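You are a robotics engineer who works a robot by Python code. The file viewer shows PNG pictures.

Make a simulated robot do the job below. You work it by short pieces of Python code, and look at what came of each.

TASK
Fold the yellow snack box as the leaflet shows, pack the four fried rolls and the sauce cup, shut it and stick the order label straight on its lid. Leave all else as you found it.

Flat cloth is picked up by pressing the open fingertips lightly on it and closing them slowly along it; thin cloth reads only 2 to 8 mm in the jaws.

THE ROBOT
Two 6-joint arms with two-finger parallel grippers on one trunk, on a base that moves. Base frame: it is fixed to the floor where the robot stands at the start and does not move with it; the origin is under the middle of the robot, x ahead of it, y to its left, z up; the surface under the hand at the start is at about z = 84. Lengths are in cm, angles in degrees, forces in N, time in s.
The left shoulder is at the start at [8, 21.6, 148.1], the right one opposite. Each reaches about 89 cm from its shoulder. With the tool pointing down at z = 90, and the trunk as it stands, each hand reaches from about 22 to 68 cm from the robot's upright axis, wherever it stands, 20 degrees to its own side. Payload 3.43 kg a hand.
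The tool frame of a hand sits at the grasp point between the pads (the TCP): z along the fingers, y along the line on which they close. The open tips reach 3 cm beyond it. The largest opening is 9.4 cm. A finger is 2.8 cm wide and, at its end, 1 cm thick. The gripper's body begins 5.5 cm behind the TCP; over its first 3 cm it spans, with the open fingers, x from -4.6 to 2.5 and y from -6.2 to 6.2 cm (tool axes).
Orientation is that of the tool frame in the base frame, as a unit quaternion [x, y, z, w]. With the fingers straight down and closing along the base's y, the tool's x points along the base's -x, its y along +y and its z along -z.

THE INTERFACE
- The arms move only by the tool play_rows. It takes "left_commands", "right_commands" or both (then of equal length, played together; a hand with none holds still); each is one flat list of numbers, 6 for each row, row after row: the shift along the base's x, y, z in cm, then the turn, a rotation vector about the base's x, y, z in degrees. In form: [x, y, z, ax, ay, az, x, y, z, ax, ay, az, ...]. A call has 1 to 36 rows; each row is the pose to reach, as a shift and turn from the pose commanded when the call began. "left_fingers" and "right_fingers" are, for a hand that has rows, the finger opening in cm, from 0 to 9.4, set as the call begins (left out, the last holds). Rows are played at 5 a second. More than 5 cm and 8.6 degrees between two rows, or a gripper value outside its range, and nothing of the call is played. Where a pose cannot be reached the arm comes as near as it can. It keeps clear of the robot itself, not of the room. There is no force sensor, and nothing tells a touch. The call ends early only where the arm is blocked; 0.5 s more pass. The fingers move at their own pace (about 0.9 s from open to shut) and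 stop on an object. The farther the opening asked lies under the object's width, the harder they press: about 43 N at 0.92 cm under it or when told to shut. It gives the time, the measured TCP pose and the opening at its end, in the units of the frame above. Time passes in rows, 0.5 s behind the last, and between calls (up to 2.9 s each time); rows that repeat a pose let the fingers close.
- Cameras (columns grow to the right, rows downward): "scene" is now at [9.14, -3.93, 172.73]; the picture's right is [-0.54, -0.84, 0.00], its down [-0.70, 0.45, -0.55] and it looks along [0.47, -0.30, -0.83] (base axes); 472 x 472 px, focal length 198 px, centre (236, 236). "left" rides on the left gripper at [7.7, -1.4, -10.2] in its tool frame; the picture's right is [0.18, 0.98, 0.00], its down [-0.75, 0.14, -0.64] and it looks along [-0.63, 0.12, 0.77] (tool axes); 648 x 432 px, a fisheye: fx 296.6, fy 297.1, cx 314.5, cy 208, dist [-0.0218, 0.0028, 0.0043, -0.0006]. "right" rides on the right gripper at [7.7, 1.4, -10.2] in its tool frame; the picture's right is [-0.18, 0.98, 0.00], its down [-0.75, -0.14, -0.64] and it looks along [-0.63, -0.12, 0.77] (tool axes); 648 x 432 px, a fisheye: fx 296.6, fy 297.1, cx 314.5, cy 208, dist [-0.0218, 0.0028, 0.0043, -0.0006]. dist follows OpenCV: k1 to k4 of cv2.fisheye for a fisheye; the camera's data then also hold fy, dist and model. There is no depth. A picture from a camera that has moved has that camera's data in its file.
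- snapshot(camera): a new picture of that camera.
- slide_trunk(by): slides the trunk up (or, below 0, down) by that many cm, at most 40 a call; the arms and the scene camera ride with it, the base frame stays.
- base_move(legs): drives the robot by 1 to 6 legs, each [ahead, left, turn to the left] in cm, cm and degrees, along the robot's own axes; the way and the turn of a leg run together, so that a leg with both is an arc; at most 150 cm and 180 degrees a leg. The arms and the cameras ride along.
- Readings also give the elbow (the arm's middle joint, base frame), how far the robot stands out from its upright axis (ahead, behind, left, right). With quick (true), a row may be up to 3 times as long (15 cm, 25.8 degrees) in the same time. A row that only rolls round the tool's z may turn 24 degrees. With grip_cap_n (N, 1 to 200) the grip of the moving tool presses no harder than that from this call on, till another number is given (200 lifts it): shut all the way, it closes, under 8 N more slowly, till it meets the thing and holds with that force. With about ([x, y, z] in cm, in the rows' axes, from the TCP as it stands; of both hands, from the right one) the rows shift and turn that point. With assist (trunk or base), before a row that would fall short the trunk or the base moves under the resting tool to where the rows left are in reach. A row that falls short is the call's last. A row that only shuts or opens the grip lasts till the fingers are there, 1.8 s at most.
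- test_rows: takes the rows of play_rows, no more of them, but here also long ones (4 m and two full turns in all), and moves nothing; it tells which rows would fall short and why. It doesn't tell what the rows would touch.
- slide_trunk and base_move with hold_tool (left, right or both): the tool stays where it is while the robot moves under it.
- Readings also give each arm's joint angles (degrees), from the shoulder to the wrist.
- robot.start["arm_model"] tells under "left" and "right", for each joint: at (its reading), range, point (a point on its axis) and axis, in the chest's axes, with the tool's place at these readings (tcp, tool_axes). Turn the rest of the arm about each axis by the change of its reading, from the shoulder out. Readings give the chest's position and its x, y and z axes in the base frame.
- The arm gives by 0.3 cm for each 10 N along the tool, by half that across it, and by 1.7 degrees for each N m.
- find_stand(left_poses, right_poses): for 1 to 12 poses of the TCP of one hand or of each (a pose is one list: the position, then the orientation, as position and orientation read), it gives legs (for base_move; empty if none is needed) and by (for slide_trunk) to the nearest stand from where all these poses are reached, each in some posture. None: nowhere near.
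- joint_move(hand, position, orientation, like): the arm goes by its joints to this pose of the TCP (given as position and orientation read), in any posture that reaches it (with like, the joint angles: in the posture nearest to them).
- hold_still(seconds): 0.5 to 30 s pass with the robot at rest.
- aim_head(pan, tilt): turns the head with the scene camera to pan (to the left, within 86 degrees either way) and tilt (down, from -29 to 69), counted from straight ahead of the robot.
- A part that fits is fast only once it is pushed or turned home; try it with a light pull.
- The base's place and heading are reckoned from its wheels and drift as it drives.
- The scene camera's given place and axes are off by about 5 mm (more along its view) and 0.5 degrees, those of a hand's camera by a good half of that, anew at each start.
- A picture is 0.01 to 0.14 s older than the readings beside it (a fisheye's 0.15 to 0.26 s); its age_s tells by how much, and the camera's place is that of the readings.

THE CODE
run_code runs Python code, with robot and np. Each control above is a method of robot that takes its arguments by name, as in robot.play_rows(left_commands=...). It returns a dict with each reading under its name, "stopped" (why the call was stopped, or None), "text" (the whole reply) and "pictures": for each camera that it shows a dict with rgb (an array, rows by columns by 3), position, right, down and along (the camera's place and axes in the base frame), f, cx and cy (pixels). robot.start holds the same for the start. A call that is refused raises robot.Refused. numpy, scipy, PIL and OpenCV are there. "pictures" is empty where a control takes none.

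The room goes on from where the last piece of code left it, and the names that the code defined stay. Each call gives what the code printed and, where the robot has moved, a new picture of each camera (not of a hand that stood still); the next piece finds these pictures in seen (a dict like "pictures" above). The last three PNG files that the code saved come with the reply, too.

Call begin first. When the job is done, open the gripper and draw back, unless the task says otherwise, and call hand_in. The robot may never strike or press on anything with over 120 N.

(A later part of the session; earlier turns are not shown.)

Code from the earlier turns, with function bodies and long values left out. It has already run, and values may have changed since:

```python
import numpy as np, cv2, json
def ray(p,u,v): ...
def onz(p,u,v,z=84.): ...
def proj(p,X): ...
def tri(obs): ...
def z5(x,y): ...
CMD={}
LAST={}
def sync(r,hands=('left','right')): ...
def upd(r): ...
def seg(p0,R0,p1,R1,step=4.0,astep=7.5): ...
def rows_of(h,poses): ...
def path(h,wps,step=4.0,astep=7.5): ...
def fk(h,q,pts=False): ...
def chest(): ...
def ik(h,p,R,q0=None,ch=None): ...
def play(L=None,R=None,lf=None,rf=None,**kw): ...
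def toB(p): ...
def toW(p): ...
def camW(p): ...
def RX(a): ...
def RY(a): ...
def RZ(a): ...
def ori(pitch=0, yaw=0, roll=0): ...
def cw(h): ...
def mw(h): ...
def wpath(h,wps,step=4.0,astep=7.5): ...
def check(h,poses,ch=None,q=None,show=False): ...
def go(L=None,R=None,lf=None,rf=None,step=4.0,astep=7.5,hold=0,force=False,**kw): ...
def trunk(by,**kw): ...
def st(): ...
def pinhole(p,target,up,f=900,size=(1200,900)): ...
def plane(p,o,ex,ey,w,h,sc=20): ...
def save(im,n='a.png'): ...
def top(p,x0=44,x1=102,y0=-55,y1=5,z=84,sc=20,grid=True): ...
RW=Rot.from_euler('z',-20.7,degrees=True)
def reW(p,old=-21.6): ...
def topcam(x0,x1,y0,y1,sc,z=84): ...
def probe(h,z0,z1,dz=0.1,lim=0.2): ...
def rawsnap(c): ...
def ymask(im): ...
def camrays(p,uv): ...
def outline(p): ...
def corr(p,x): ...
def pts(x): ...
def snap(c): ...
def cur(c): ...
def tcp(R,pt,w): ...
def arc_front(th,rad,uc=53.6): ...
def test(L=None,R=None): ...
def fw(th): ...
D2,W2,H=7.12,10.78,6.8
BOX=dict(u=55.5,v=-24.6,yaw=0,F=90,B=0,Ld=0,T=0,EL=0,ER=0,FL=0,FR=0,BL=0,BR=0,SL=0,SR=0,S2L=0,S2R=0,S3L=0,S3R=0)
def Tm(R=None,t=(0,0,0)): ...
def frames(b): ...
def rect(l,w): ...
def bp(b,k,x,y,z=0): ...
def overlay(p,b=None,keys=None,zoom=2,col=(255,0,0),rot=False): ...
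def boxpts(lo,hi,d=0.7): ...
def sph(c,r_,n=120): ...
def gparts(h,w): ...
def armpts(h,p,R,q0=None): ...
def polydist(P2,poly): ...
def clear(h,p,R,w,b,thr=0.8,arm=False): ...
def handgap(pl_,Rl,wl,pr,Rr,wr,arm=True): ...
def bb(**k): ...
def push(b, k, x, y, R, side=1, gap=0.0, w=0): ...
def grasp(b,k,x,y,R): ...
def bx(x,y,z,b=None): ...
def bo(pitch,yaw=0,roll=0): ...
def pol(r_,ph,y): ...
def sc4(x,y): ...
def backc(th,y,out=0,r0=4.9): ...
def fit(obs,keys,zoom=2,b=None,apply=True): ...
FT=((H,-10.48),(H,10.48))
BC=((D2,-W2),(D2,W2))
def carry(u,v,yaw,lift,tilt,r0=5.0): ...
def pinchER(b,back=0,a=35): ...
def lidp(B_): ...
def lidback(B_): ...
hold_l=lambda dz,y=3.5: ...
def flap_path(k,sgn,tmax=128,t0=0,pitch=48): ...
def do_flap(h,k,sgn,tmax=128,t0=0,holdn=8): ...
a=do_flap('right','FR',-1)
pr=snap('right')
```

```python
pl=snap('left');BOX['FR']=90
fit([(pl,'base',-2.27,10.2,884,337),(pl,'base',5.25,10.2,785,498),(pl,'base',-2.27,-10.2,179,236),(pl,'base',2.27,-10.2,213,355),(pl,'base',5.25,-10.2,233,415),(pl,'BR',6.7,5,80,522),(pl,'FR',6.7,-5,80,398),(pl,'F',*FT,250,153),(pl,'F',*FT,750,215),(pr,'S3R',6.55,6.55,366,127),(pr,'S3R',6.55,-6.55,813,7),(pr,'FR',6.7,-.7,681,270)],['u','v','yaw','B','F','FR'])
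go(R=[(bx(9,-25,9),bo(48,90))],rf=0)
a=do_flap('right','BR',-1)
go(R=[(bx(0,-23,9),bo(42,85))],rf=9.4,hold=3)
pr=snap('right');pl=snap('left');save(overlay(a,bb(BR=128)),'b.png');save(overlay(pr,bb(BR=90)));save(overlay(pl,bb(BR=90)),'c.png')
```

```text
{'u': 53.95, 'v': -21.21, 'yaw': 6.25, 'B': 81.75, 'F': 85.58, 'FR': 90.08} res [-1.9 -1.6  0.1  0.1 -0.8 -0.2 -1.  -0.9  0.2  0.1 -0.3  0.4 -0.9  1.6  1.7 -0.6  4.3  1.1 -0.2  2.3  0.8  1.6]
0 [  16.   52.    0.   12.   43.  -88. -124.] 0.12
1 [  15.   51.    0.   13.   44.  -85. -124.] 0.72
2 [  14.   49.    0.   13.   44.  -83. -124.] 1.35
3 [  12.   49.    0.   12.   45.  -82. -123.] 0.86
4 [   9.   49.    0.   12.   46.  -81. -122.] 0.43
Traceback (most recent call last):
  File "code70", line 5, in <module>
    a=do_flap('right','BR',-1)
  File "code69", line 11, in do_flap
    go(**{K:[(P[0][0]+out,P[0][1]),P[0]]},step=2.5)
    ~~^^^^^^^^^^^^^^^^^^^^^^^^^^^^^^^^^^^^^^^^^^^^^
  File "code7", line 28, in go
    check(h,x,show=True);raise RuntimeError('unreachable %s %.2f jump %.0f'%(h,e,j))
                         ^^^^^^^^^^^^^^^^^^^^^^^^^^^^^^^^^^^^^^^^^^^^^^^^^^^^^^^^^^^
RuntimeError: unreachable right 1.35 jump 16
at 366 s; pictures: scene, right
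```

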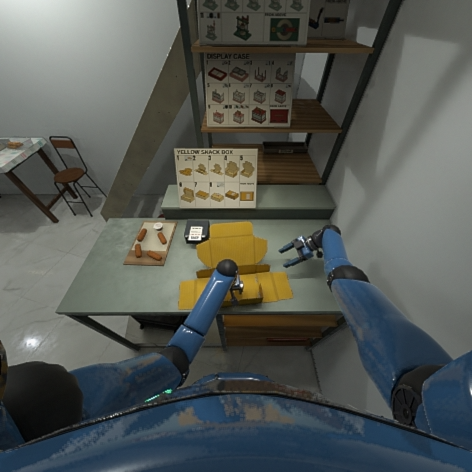

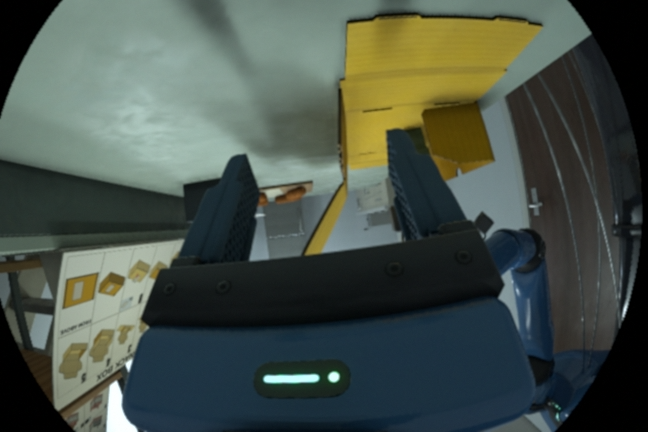

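```python
keep=CMD['left']
go(R=[(bx(8,-25,10),bo(48,88))],rf=0,hold=3)
trunk(-4,hold_tool='left');st()
```

```text
None [-3.34, -21.28, 138.37]
left [ 52.12 -18.13  87.35] err [0. 0. 0.] [0. 0. 0.] z [ 0.09  0.01 -1.  ] y [-0.11  0.99 -0.  ] w 9.37 q [-25.8, 10.7, 0.0, 93.7, -2.7, -100.2, 32.1]
right [ 64.7  -45.34  90.45] err [0. 0. 0.] [0. 0. 0.] z [-0.06  0.74 -0.67] y [-1.   -0.08 -0.  ] w 0.0 q [17.7, 39.1, 0.0, 42.2, 44.3, -100.5, -111.9]
t 370.9 chest [  4.4  -21.09 138.37]
at 371 s; pictures: scene, right
```

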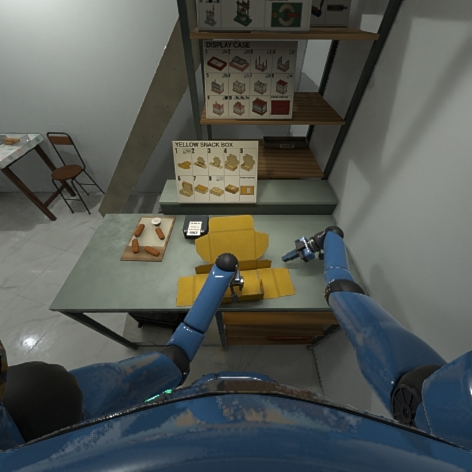

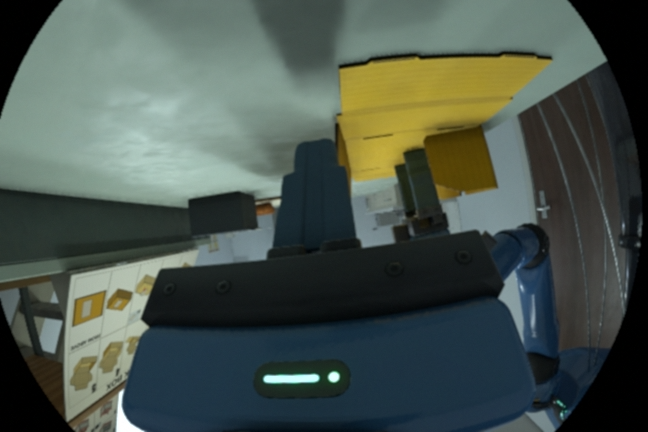

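```python
go(L=[(cw('left')[0]+[0,0,1.2],None)]);print(mw('left')[0]-cw('left')[0]);sync(LAST,['left'])
hp=cw('left')[0].copy();hp[2]=86.85
go(L=[(hp,None)],step=0.3)
a=do_flap('right','BR',-1)
go(R=[(bx(0,-23,8),bo(44,80))],rf=9.4,hold=3)
pr=snap('right');pl=snap('left');save(overlay(a,bb(BR=128)),'b.png');save(overlay(pr,bb(BR=90)));save(overlay(pl,bb(BR=90)),'c.png')
```

```text
[-0.08 -0.15 -0.58]
left [ 52.03 -18.16  87.36] err [-0.01  0.11  0.51] [ 0.29  0.3  -0.21] z [ 0.08  0.01 -1.  ] y [-0.1  1.   0. ] w 9.38 q [-25.7, 10.7, 0.0, 94.4, -2.5, -101.1, 31.4]
right [ 57.63 -31.73  89.78] err [-0.01 -0.12  0.01] [-0.13  0.13 -0.08] z [ 0.11  0.73 -0.67] y [-0.99  0.15  0.  ] w 0.0 q [4.7, 12.4, 0.0, 84.4, 47.9, -92.1, -82.4]
t 381.0 chest [  4.31 -21.23 137.92]
at 384 s; pictures: scene, right, b.png, a.png, c.png
```

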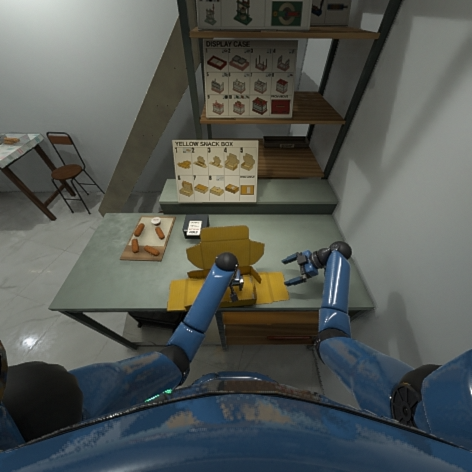

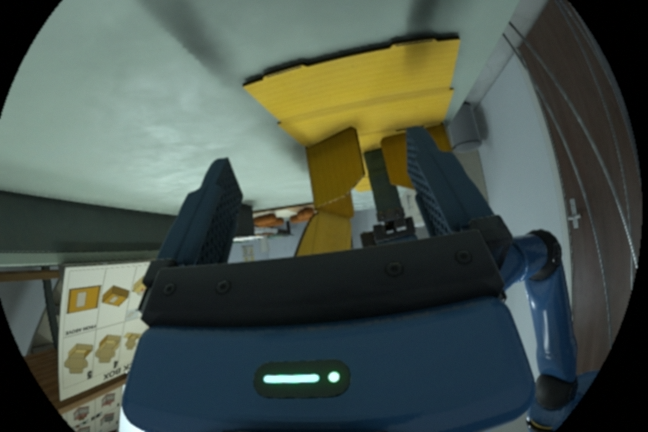

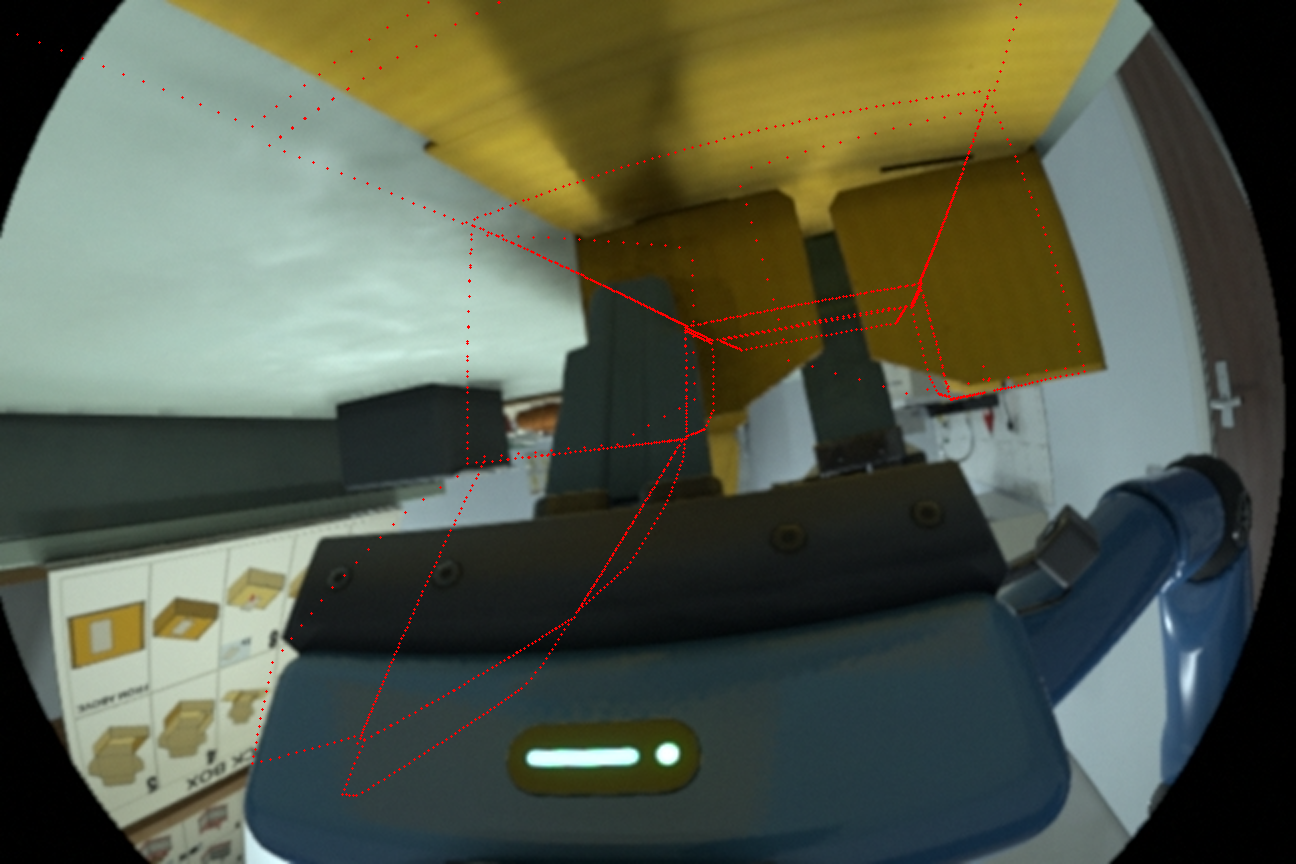

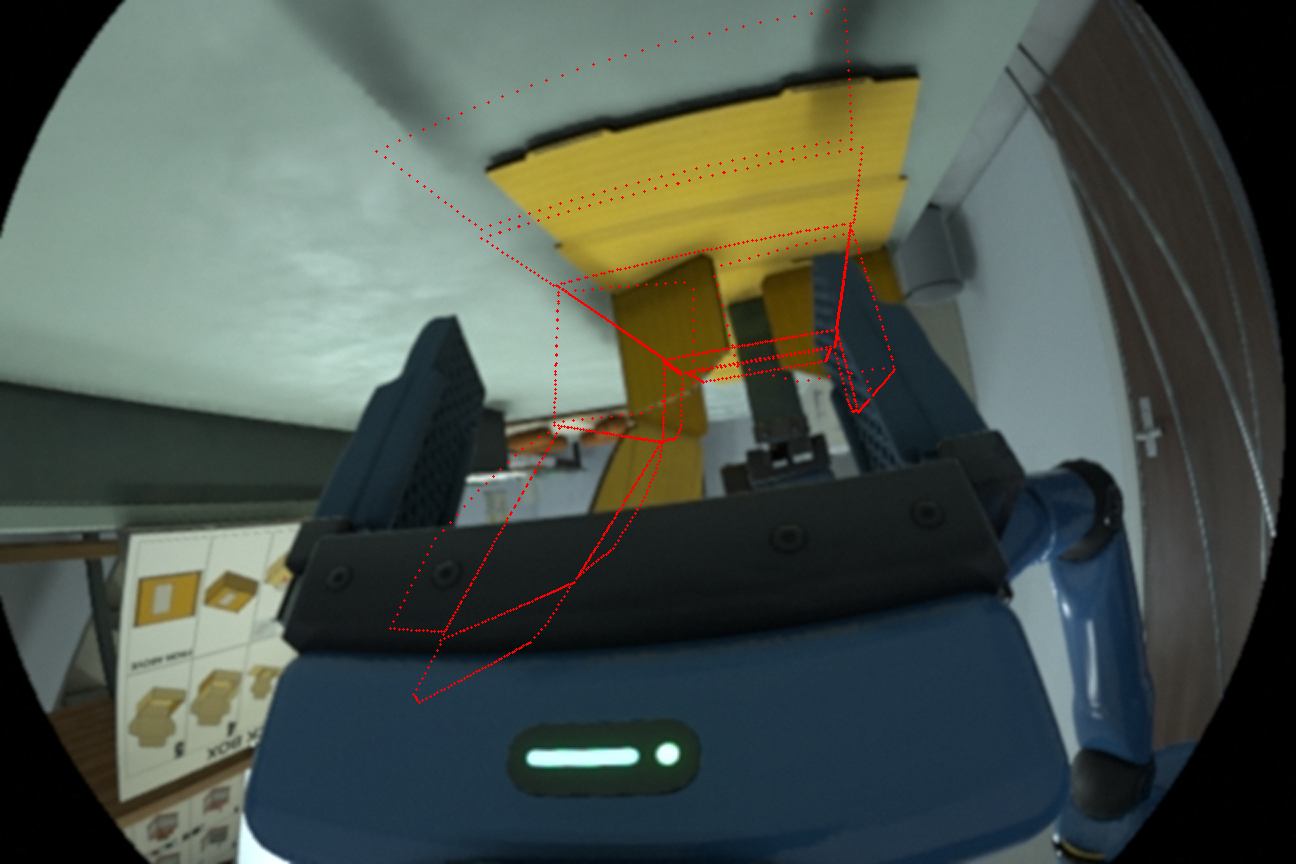

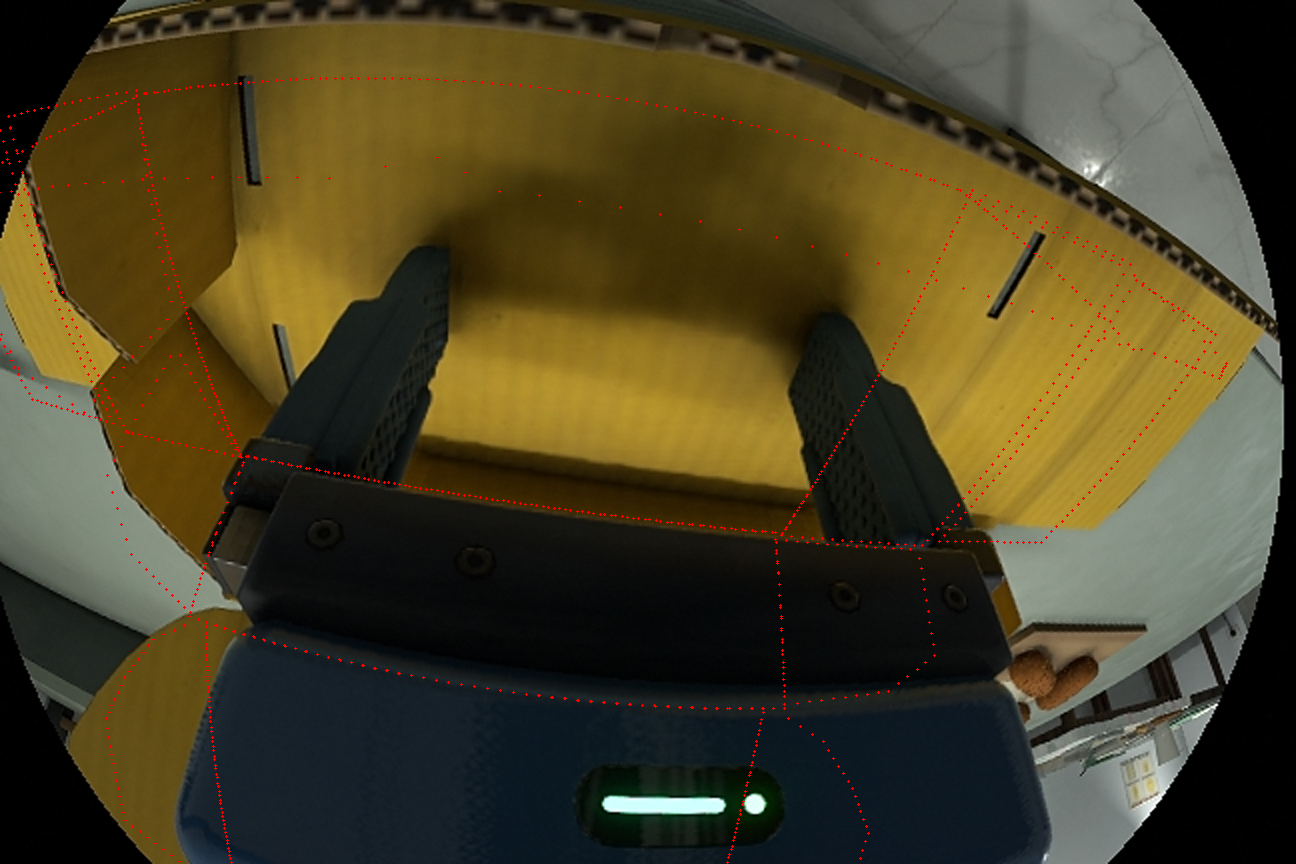

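```python
BOX.update(u=51.5,v=-19,BR=55,B=86)
fit([(pl,'base',-2.27,10.2,993,317),(pl,'base',-5.25,10.2,1040,235),(pl,'base',-2.27,-10.2,255,184),(pl,'base',-5.25,-10.2,243,77),(pl,'base',2.27,-10.2,278,325),(pl,'base',*BC,600,470),(pl,'BR',6.7,5,93,390),(pl,'BR',6.7,.7,190,310),(pl,'BR',4.3,6.3,128,490),(pl,'FR',6.7,-5,133,360),(pl,'F',*FT,400,15),(pl,'F',*FT,1100,205),(pl,'B',H,-10,230,603),(pr,'S3R',6.55,6.55,489,170),(pr,'S3R',6.55,-6.55,919,78),(pr,'BR',6.7,5,729,350),(pr,'ER',5.85,6,596,500),(pr,'EL',5.85,-6,702,470)],['u','v','yaw','B','F','FR','BR','Ld'])
save(overlay(pr),'b.png');save(overlay(pl),'c.png')
```

```text
{'u': 51.78, 'v': -18.19, 'yaw': 5.35, 'B': 91.84, 'F': 85.68, 'FR': 88.25, 'BR': 59.5, 'Ld': -14.22} res [-0.1  0.   0.6 -1.5 -0.   1.2  1.   0.2  0.5 -0.3 -5.8 -0.   0.8 -8.5 -5.6 -0.9 -0.4 -0.3  2.4 -0.7  1.3  3.6 -1.2  2.4 -0.4 -1.8 -1.   2.9 -0.2
 -1.5 25.8  3.2 17.9]
at 384 s; pictures: b.png, c.png
```

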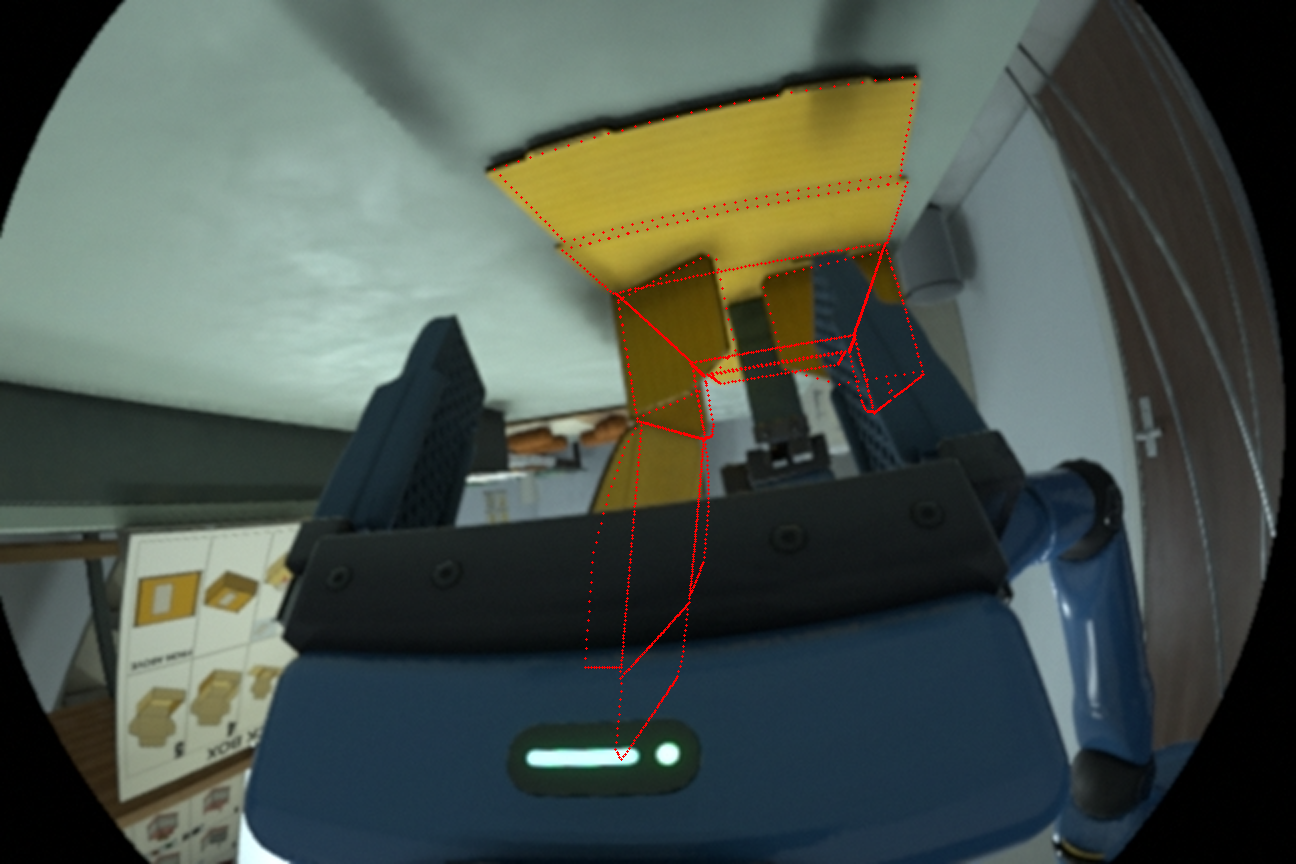

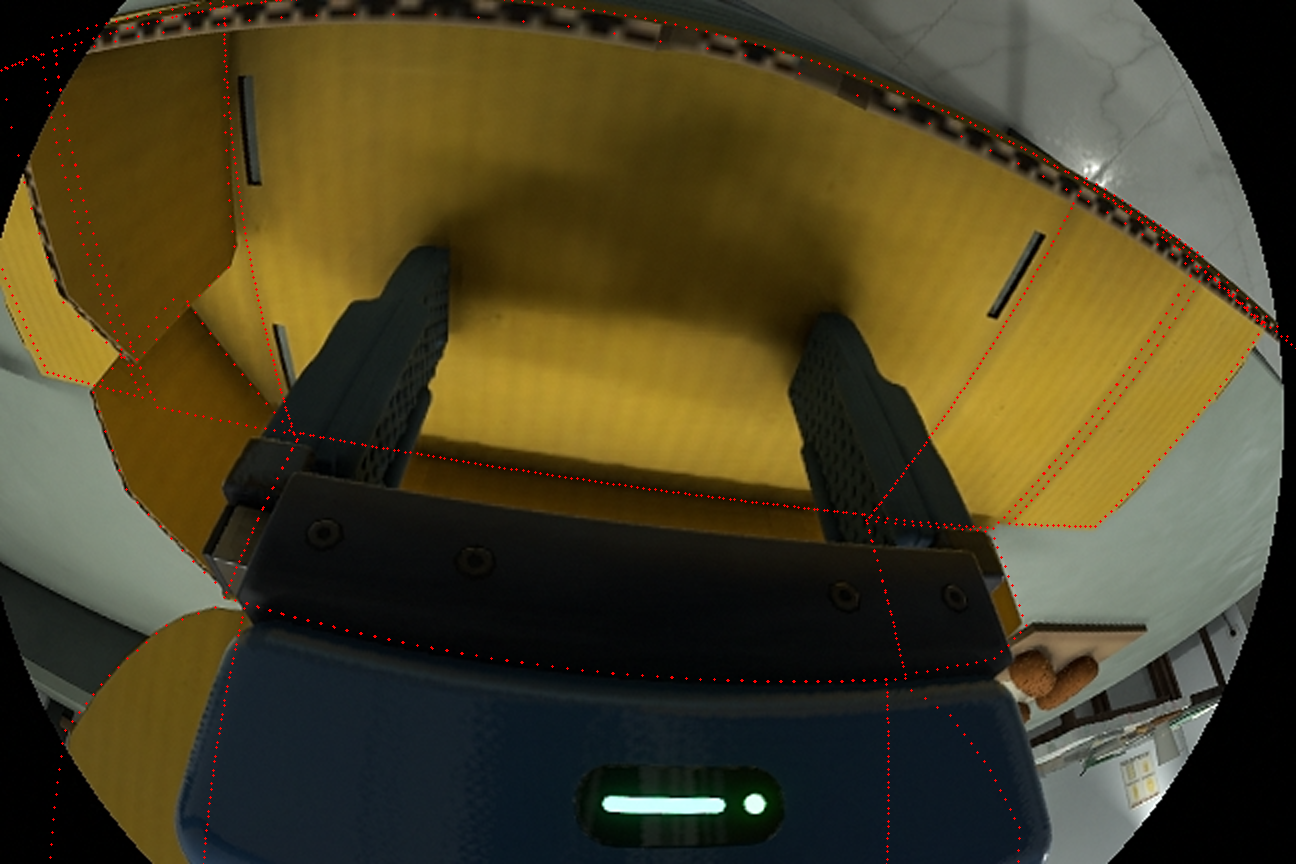

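```python
RHL=bo(5,0)
go(L=[(cw('left')[0]+[0,0,1.3],None),hold_l(0.8)],step=1)
go(L=[hold_l(-0.6)],step=0.3)
P=[x[0] for x in flap_path('BR',-1,128,56)];out=bx(0,-5,0)-bx(0,0,0)
go(R=[(P[0][0]+out,P[0][1])],rf=0,hold=2);go(R=[P[0]],step=2)
go(R=P[1:7],step=0.6);st();a=snap('left');save(overlay(a,bb(BR=96)),'b.png')
```

```text
left [ 50.12 -14.8   87.35] err [0.02 0.03 0.59] [ 0.11 -0.07  0.05] z [ 0.09  0.01 -1.  ] y [-0.09  1.    0.  ] w 9.33 q [-22.6, 5.7, 0.0, 100.8, -2.5, -102.0, 28.0]
right [ 54.79 -31.28  89.  ] err [ 0.01  0.01 -0.  ] [ 0.08  0.13 -0.25] z [ 0.09  0.74 -0.67] y [-0.99  0.12  0.  ] w 0.01 q [4.5, 8.4, 0.0, 88.2, 48.1, -93.2, -83.7]
t 393.6 chest [  4.43 -20.97 138.04]
at 394 s; pictures: scene, right, left, b.png
```

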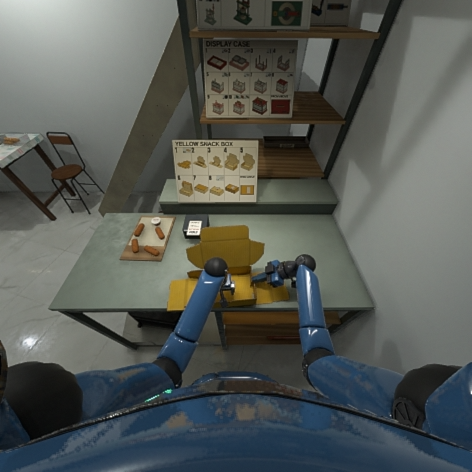

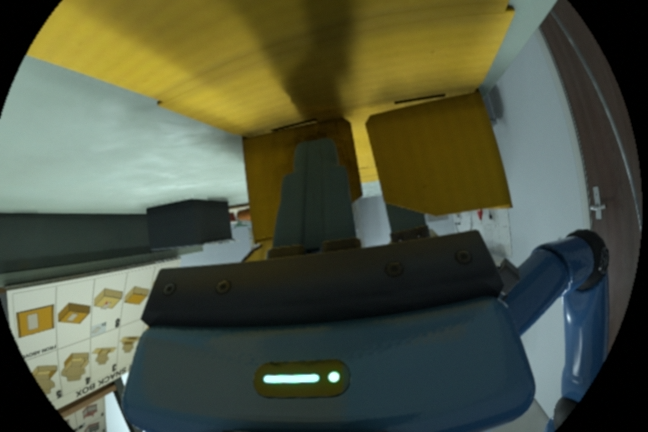

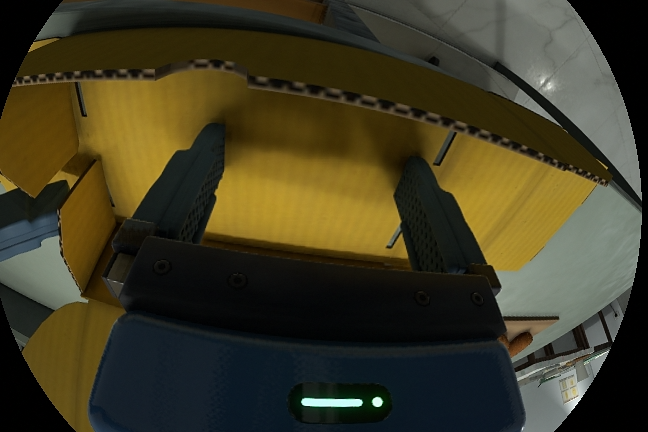

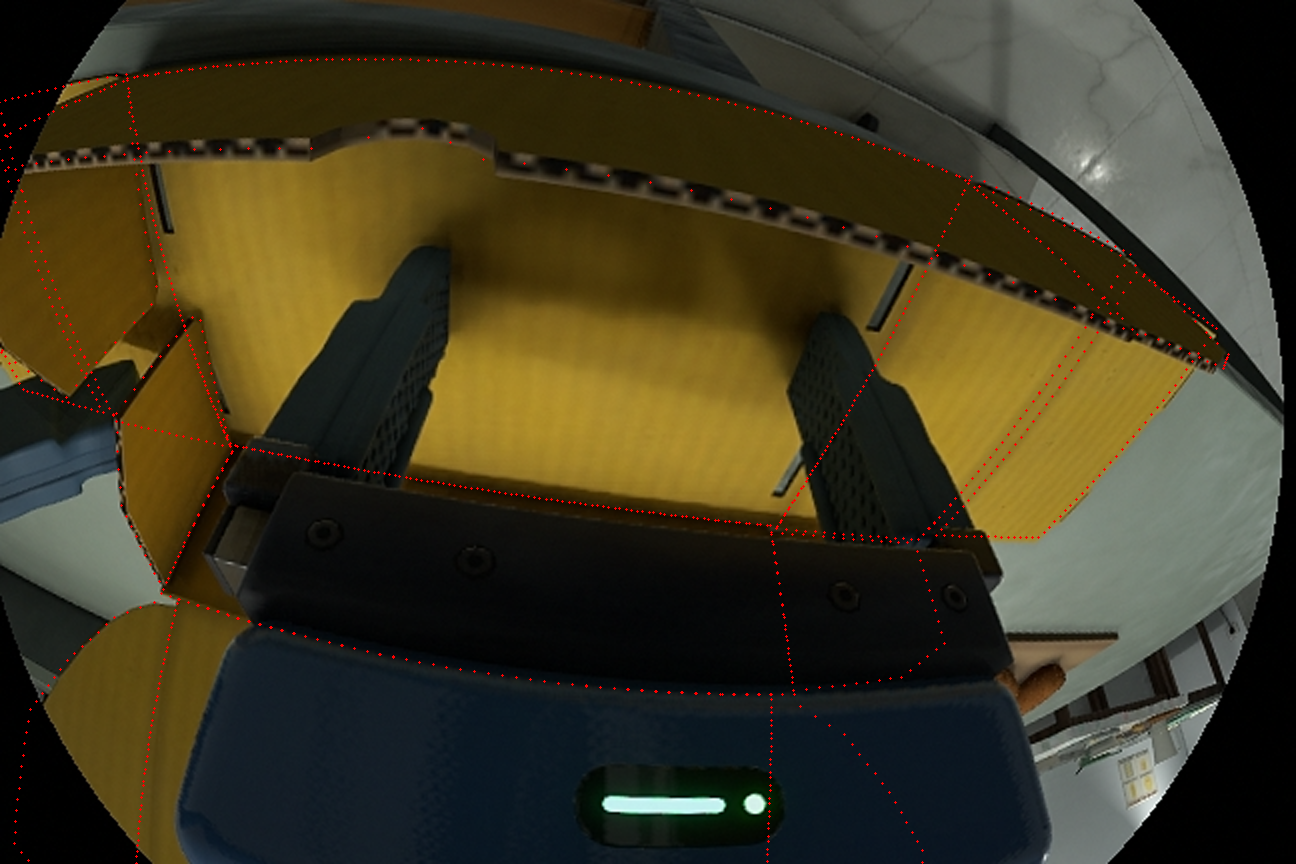

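```python
P=[x[0] for x in flap_path('BR',-1,125,56)]
go(R=P[7:],step=0.6,hold=8);st();a=snap('left');save(overlay(a,bb(BR=125)),'b.png')
go(R=[P[-3],P[-6],(P[-6][0]+out*1.4,None)],step=1.5)
go(R=[(bx(0,-23,8),bo(44,80))],rf=9.4,hold=3)
pr=snap('right');pl=snap('left');save(overlay(pr,bb(BR=90)));save(overlay(pl,bb(BR=90)),'c.png')
```

```text
left [ 50.12 -14.8   87.34] err [0.02 0.03 0.58] [ 0.11 -0.07  0.05] z [ 0.09  0.01 -1.  ] y [-0.09  1.    0.  ] w 9.33 q [-22.6, 5.7, 0.0, 100.8, -2.5, -102.0, 28.0]
right [ 54.73 -29.25  89.08] err [ 0.11 -0.23  0.07] [-0.22 -0.18 -0.34] z [ 0.13  0.73 -0.67] y [-0.98  0.17 -0.  ] w 0.01 q [1.1, 6.7, 0.0, 90.4, 47.2, -88.8, -79.3]
t 396.4 chest [  4.43 -20.98 138.04]
at 400 s; pictures: scene, right, b.png, a.png, c.png
```

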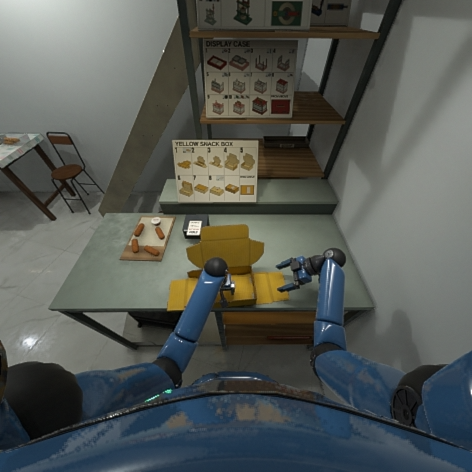

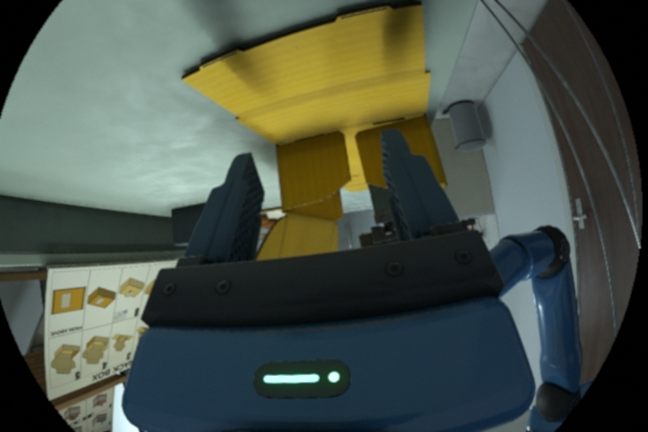

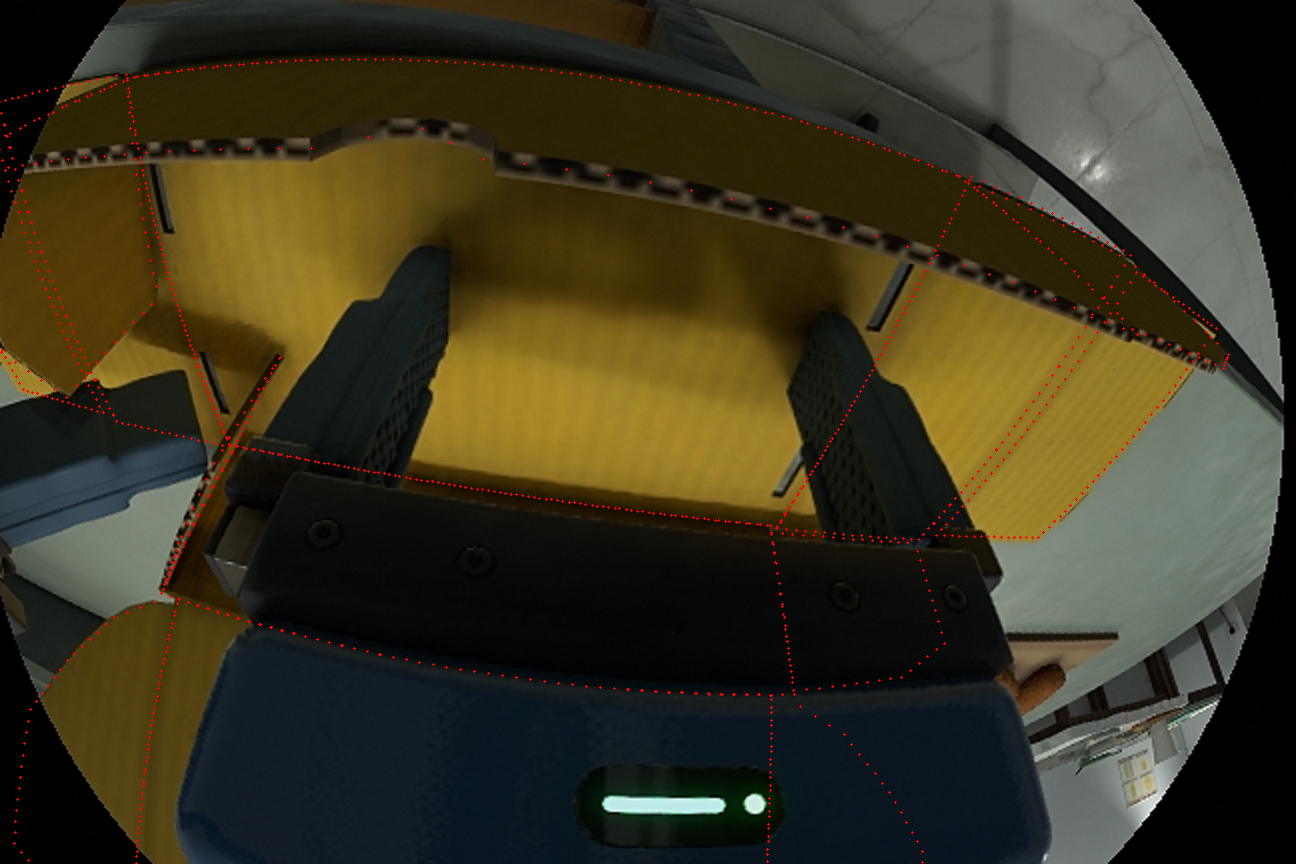

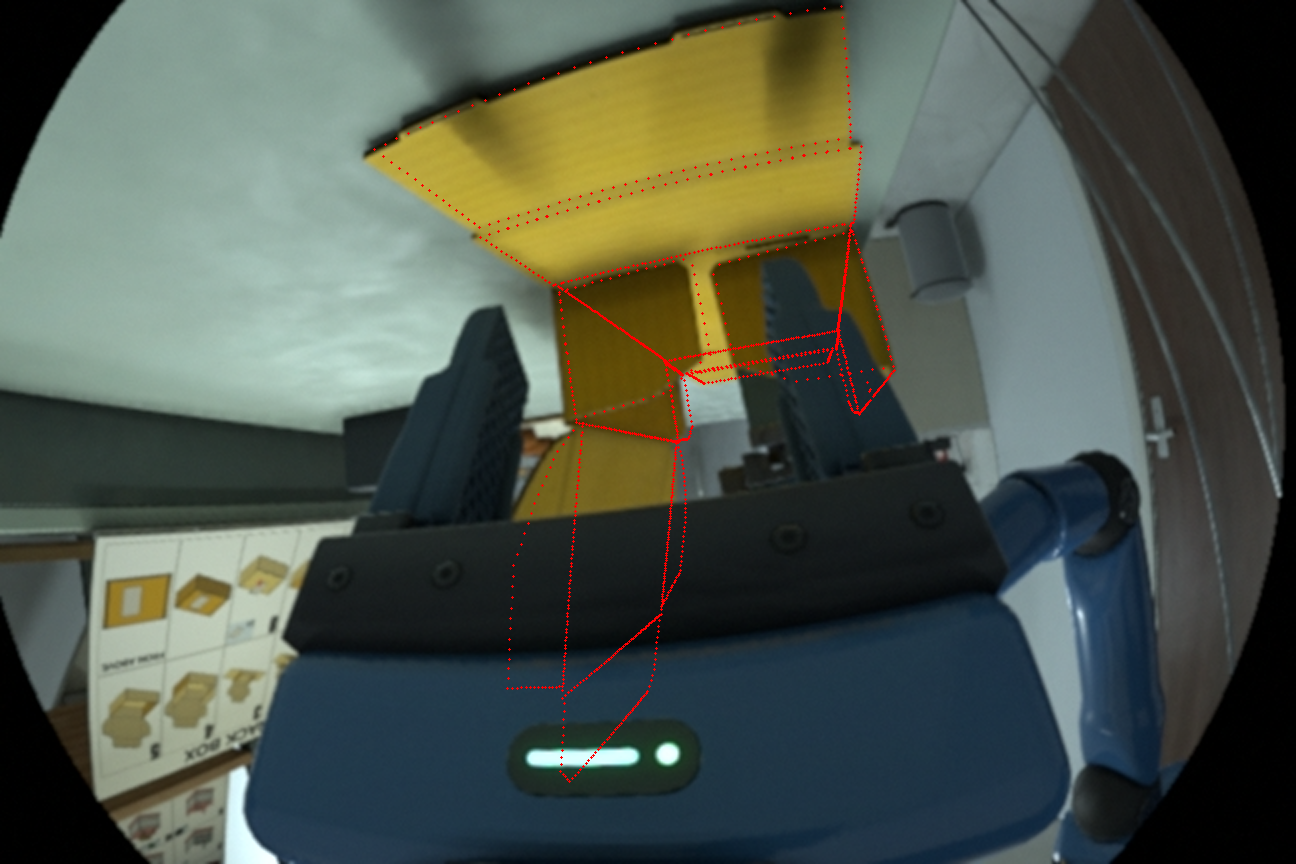

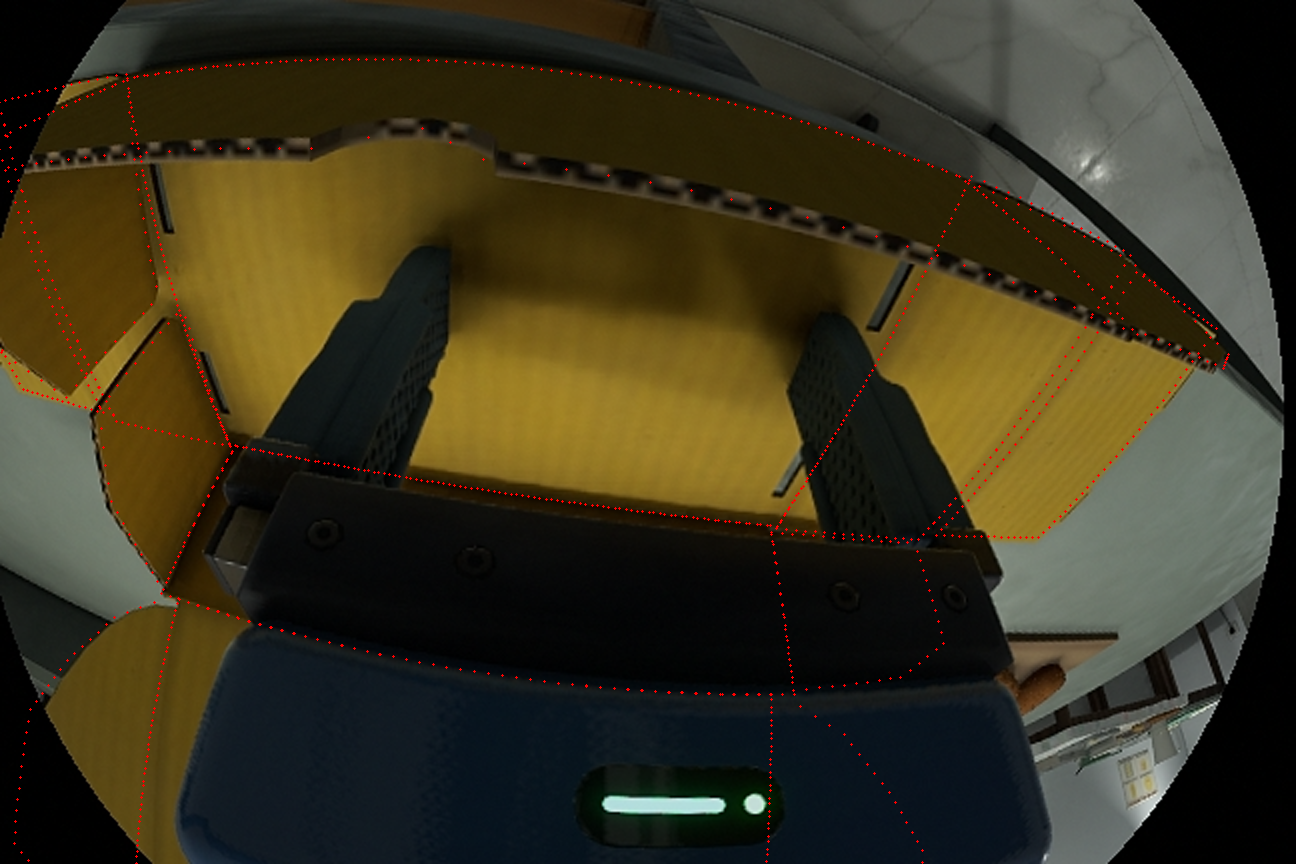

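```python
BOX.update(BR=85,FR=87)
def footB(b,gap=0,y=0):
    R=RZ(b['yaw'])*ori(22,0);return (tcp(R,[-1.4,0,3],bp(b,'base',D2-0.15-gap,y,1.5)),R)
tgt=bb(u=55.5,v=-18.5,yaw=0)
print(clear('left',*footB(BOX,0.3),9.4,BOX,1),ik('left',toB(footB(tgt)[0]),RW*footB(tgt)[1]))
go(L=[(cw('left')[0]+[0,0,1.3],None),footB(BOX,5),footB(BOX,0.5)],step=1.2,R=[(bx(0,-27,11),bo(44,75))])
go(L=[footB(tgt)],step=0.5,astep=1)
BOX.update(tgt)
go(L=[footB(BOX,2),(bx(-3,3,12),bo(22,0))],step=1.5)
pl=snap('left');save(overlay(pl),'c.png')
```

```text
{'f+:base': 0.4, 'f+:B': 0.3, 'f+:table': 0.6, 'f-:base': 0.4, 'f-:B': 0.3, 'f-:table': 0.6} (array([-24.91,  13.68,   0.  ,  88.59,  -9.39, -82.43,  25.23]), np.float64(1.115164669819429e-12))
at 407 s; pictures: scene, right, left, c.png
```

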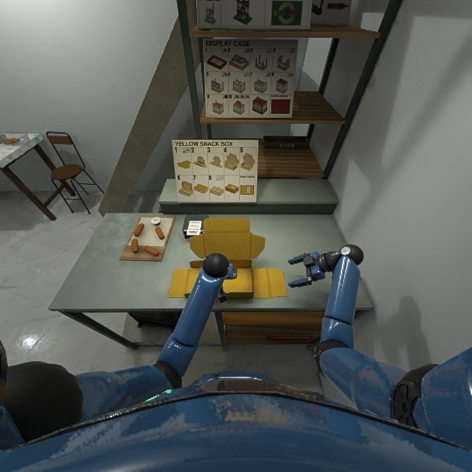

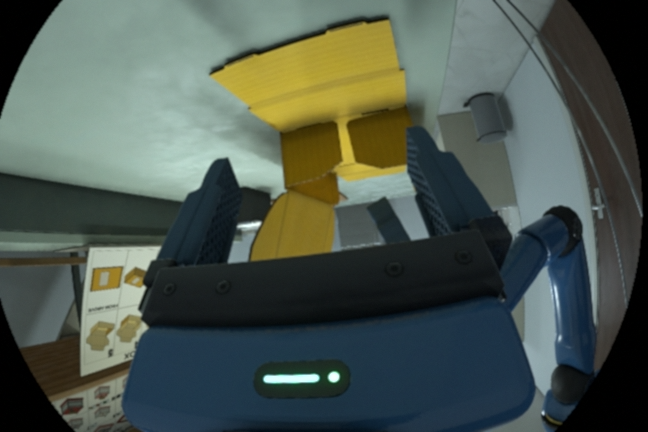

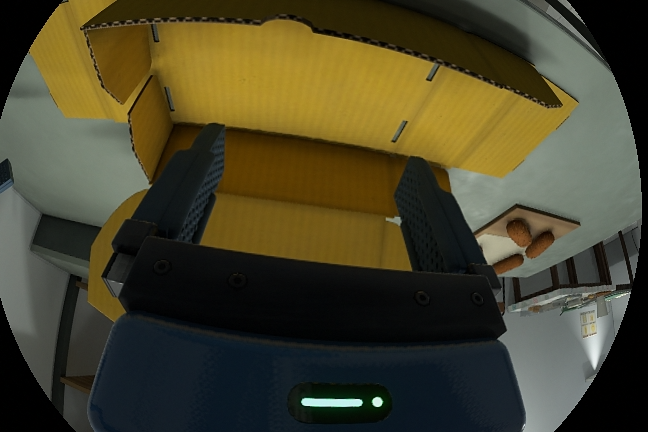

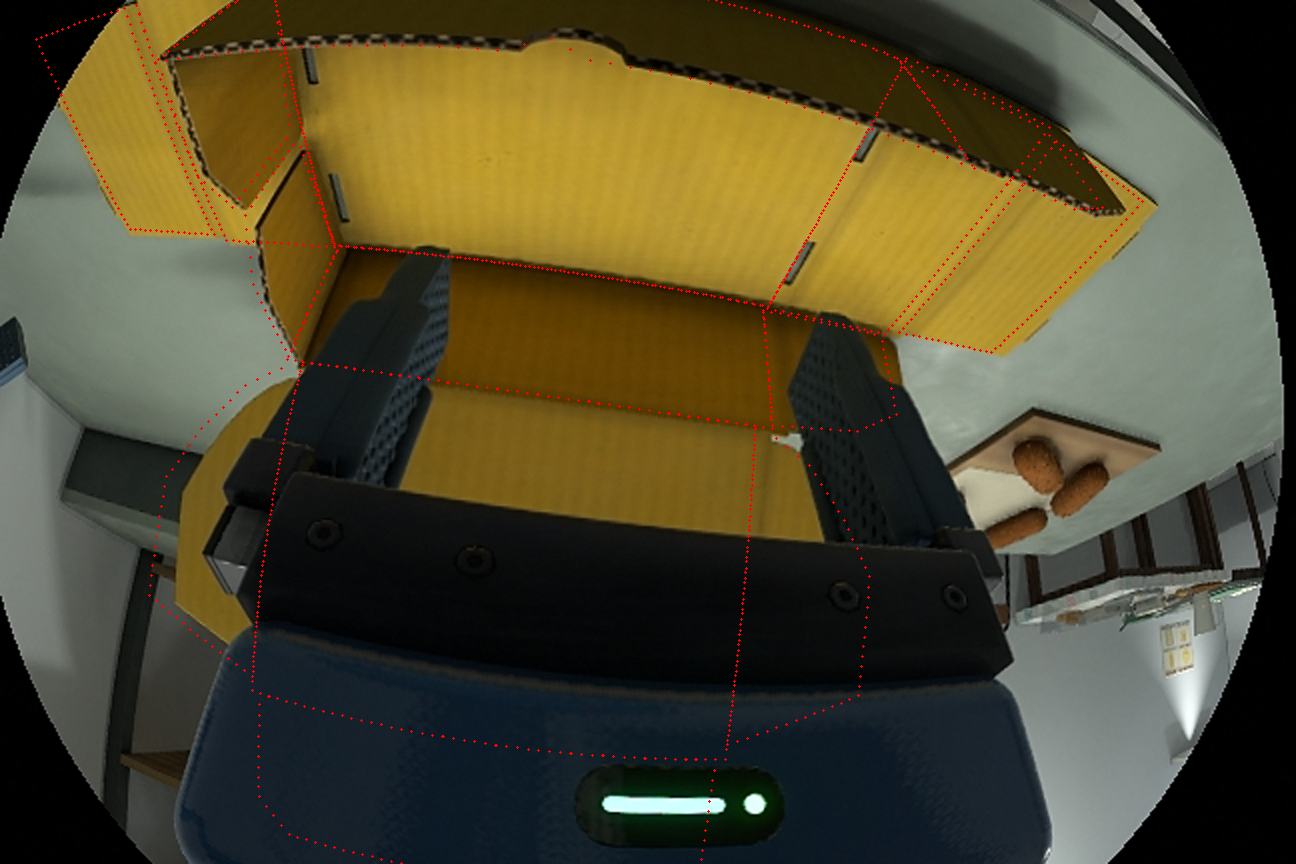

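```python
fit([(pl,'base',-2.27,10.2,857,160),(pl,'base',5.25,10.2,789,283),(pl,'base',2.27,10.2,811,243),(pl,'base',-2.27,-10.2,314,83),(pl,'base',2.27,-10.2,335,175),(pl,'base',5.25,-10.2,346,221),(pl,'S3L',6.55,-6.55,1002,355),(pl,'S3L',6.55,6.55,1157,207),(pl,'F',*FT,400,41),(pl,'F',*FT,800,102),(pl,'B',H,9.7,772,438),(pl,'BR',6.7,5,259,228),(pl,'FR',6.7,-5,246,208),(pl,'ER',5.85,11.3,176,603)],['u','v','yaw','B','F','FR','BR','Ld'])
RHR=bo(5,0)
hold_r=lambda dz,y=-2.8,x=-2.5:(tcp(RHR,[1.4,0,3],bx(x,y,0.1+dz)),RHR)
def flap_path(k,sgn,tmax=128,t0=0,pitch=48,hh=2.3):
    out=[];hy={'FL':1,'FR':-1,'BL':-1,'BR':1}[k]
    for t in [None]+list(np.arange(t0,tmax,8))+[tmax]:
        tt=t0 if t is None else t
        yaw=-sgn*(90-(np.interp(tt,[40,110],[0,15]) if k[0]=='B' else np.interp(tt,[20,90],[15,5])))
        b=bb(**{k:tt});out.append((push(b,k,4.9,hy*hh,bo(pitch,yaw),gap=1.5 if t is None else 0),b))
    return out
print(clear('right',*hold_r(.3),9.4,BOX,1))
for k in('FL','BL'):
    for (p_,R_),b in flap_path(k,1)[::4]+flap_path(k,1)[-1:]:
        q,e=ik('left',toB(p_),RW*R_)
        print(k,b[k],clear('left',p_,R_,0,b,1.2,arm=True),handgap(p_,R_,0,*hold_r(0),9.4),np.round(q),round(e,2))
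```

```text
{'u': 55.47, 'v': -17.73, 'yaw': 0.25, 'B': 88.54, 'F': 85.09, 'FR': 86.06, 'BR': 84.74, 'Ld': -14.44} res [-1.   0.8 -1.2 -0.3  0.1 -1.7  3.6  0.6  2.3 -1.6  2.7 -0.4 -0.  -0.6 -2.3 -1.   0.4 -0.4 -1.2 -3.3  0.   0.4  0.  -0.2 -0.1 -1.1]
{'f+:base': 0.3, 'f+:table': 0.6, 'f-:base': 0.3, 'f-:table': 0.6}
FL 0 {'f+:table': 1.2, 'f-:table': 1.2} 13.1 [  28.   -7.    0.  104.   48. -103.  -92.] 0.0
FL 24 {'f+:FL': 0.0, 'f+:SL': 1.2, 'f-:FL': 0.8, 'f-:SL': 1.2} 12.1 [  25.   -2.    0.   99.   49. -102.  -91.] 0.0
FL 56 {'f+:FL': 0.0, 'f-:FL': 0.4} 10.3 [  21.    4.    0.   94.   48. -103.  -92.] 0.0
FL 88 {'f+:FL': 0.1, 'f-:FL': 0.0} 7.6 [  17.    7.    0.   90.   48. -102.  -92.] 0.0
FL 120 {'f+:FL': 0.6, 'f-:FL': 0.0} 5.1 [  13.    6.    0.   91.   48. -100.  -90.] 0.0
FL 128 {'f+:FL': 0.7, 'f-:FL': 0.0} 4.4 [ 12.   6.   0.  91.  48. -99. -89.] 0.0
BL 0 {'f-:BL': 1.2} 14.3 [  16.   34.    0.   47.   46.  -96. -106.] 0.0
BL 24 {'f+:BL': 0.9, 'f+:SL': 1.2, 'f-:BL': 0.0, 'f-:SL': 1.2} 12.6 [  18.   27.    0.   60.   46. -100. -103.] 0.0
BL 56 {'f+:BL': 0.6, 'f-:BL': 0.0} 10.7 [  18.   20.    0.   72.   47. -101.  -98.] 0.0
BL 88 {'f+:BL': 0.2, 'f-:BL': 0.0} 7.7 [ 15.  12.   0.  82.  48. -96. -89.] 0.0
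BL 120 {'f+:BL': 0.0, 'f-:BL': 0.3} 5.0 [ 12.   9.   0.  87.  48. -91. -83.] 0.0
BL 128 {'f+:BL': 0.0, 'f-:BL': 0.4} 4.5 [ 11.   9.   0.  87.  48. -90. -82.] 0.0
at 407 s; pictures: none, as the robot has not moved
```

```python
RHR=bo(10,0)
go(L=[(bx(-4,12,13),bo(28,-15)),(bx(-9,24,9),bo(45,-70))],R=[(bx(-3,-20,13),bo(35,30)),(bx(-3,-12,13),bo(25,5))],lf=0)
go(R=[(bx(-3,-2.8,12),bo(22,0)),hold_r(4),hold_r(0.6)],rf=9.4)
go(R=[hold_r(-0.6)],step=0.3)
a=do_flap('left','FL',1,tmax=128)
go(L=[(bx(3,24,8),bo(44,-80))],lf=9.4,hold=4)
pr=snap('right');pl=snap('left');save(overlay(pr,bb(FL=88)));save(overlay(pl,bb(FL=88)),'c.png')
```

```text
left [52.59 -6.69 88.85] err [-0.05  0.24 -0.  ] [ 0.04 -0.19  0.23] z [ 0.07 -0.74 -0.67] y [1.  0.1 0. ] w 0.03 q [12.6, 5.7, 0.0, 91.4, 48.5, -99.4, -89.0]
right [ 53.73 -20.71  87.45] err [-0.11 -0.18  0.6 ] [ 0.09 -0.13 -0.13] z [ 0.18  0.   -0.98] y [-0.  1.  0.] w 9.37 q [-30.9, 14.0, 0.0, 89.6, -5.0, -94.9, 29.3]
t 422.6 chest [  4.31 -21.06 138.03]
at 426 s; pictures: scene, right, left, a.png, c.png
```

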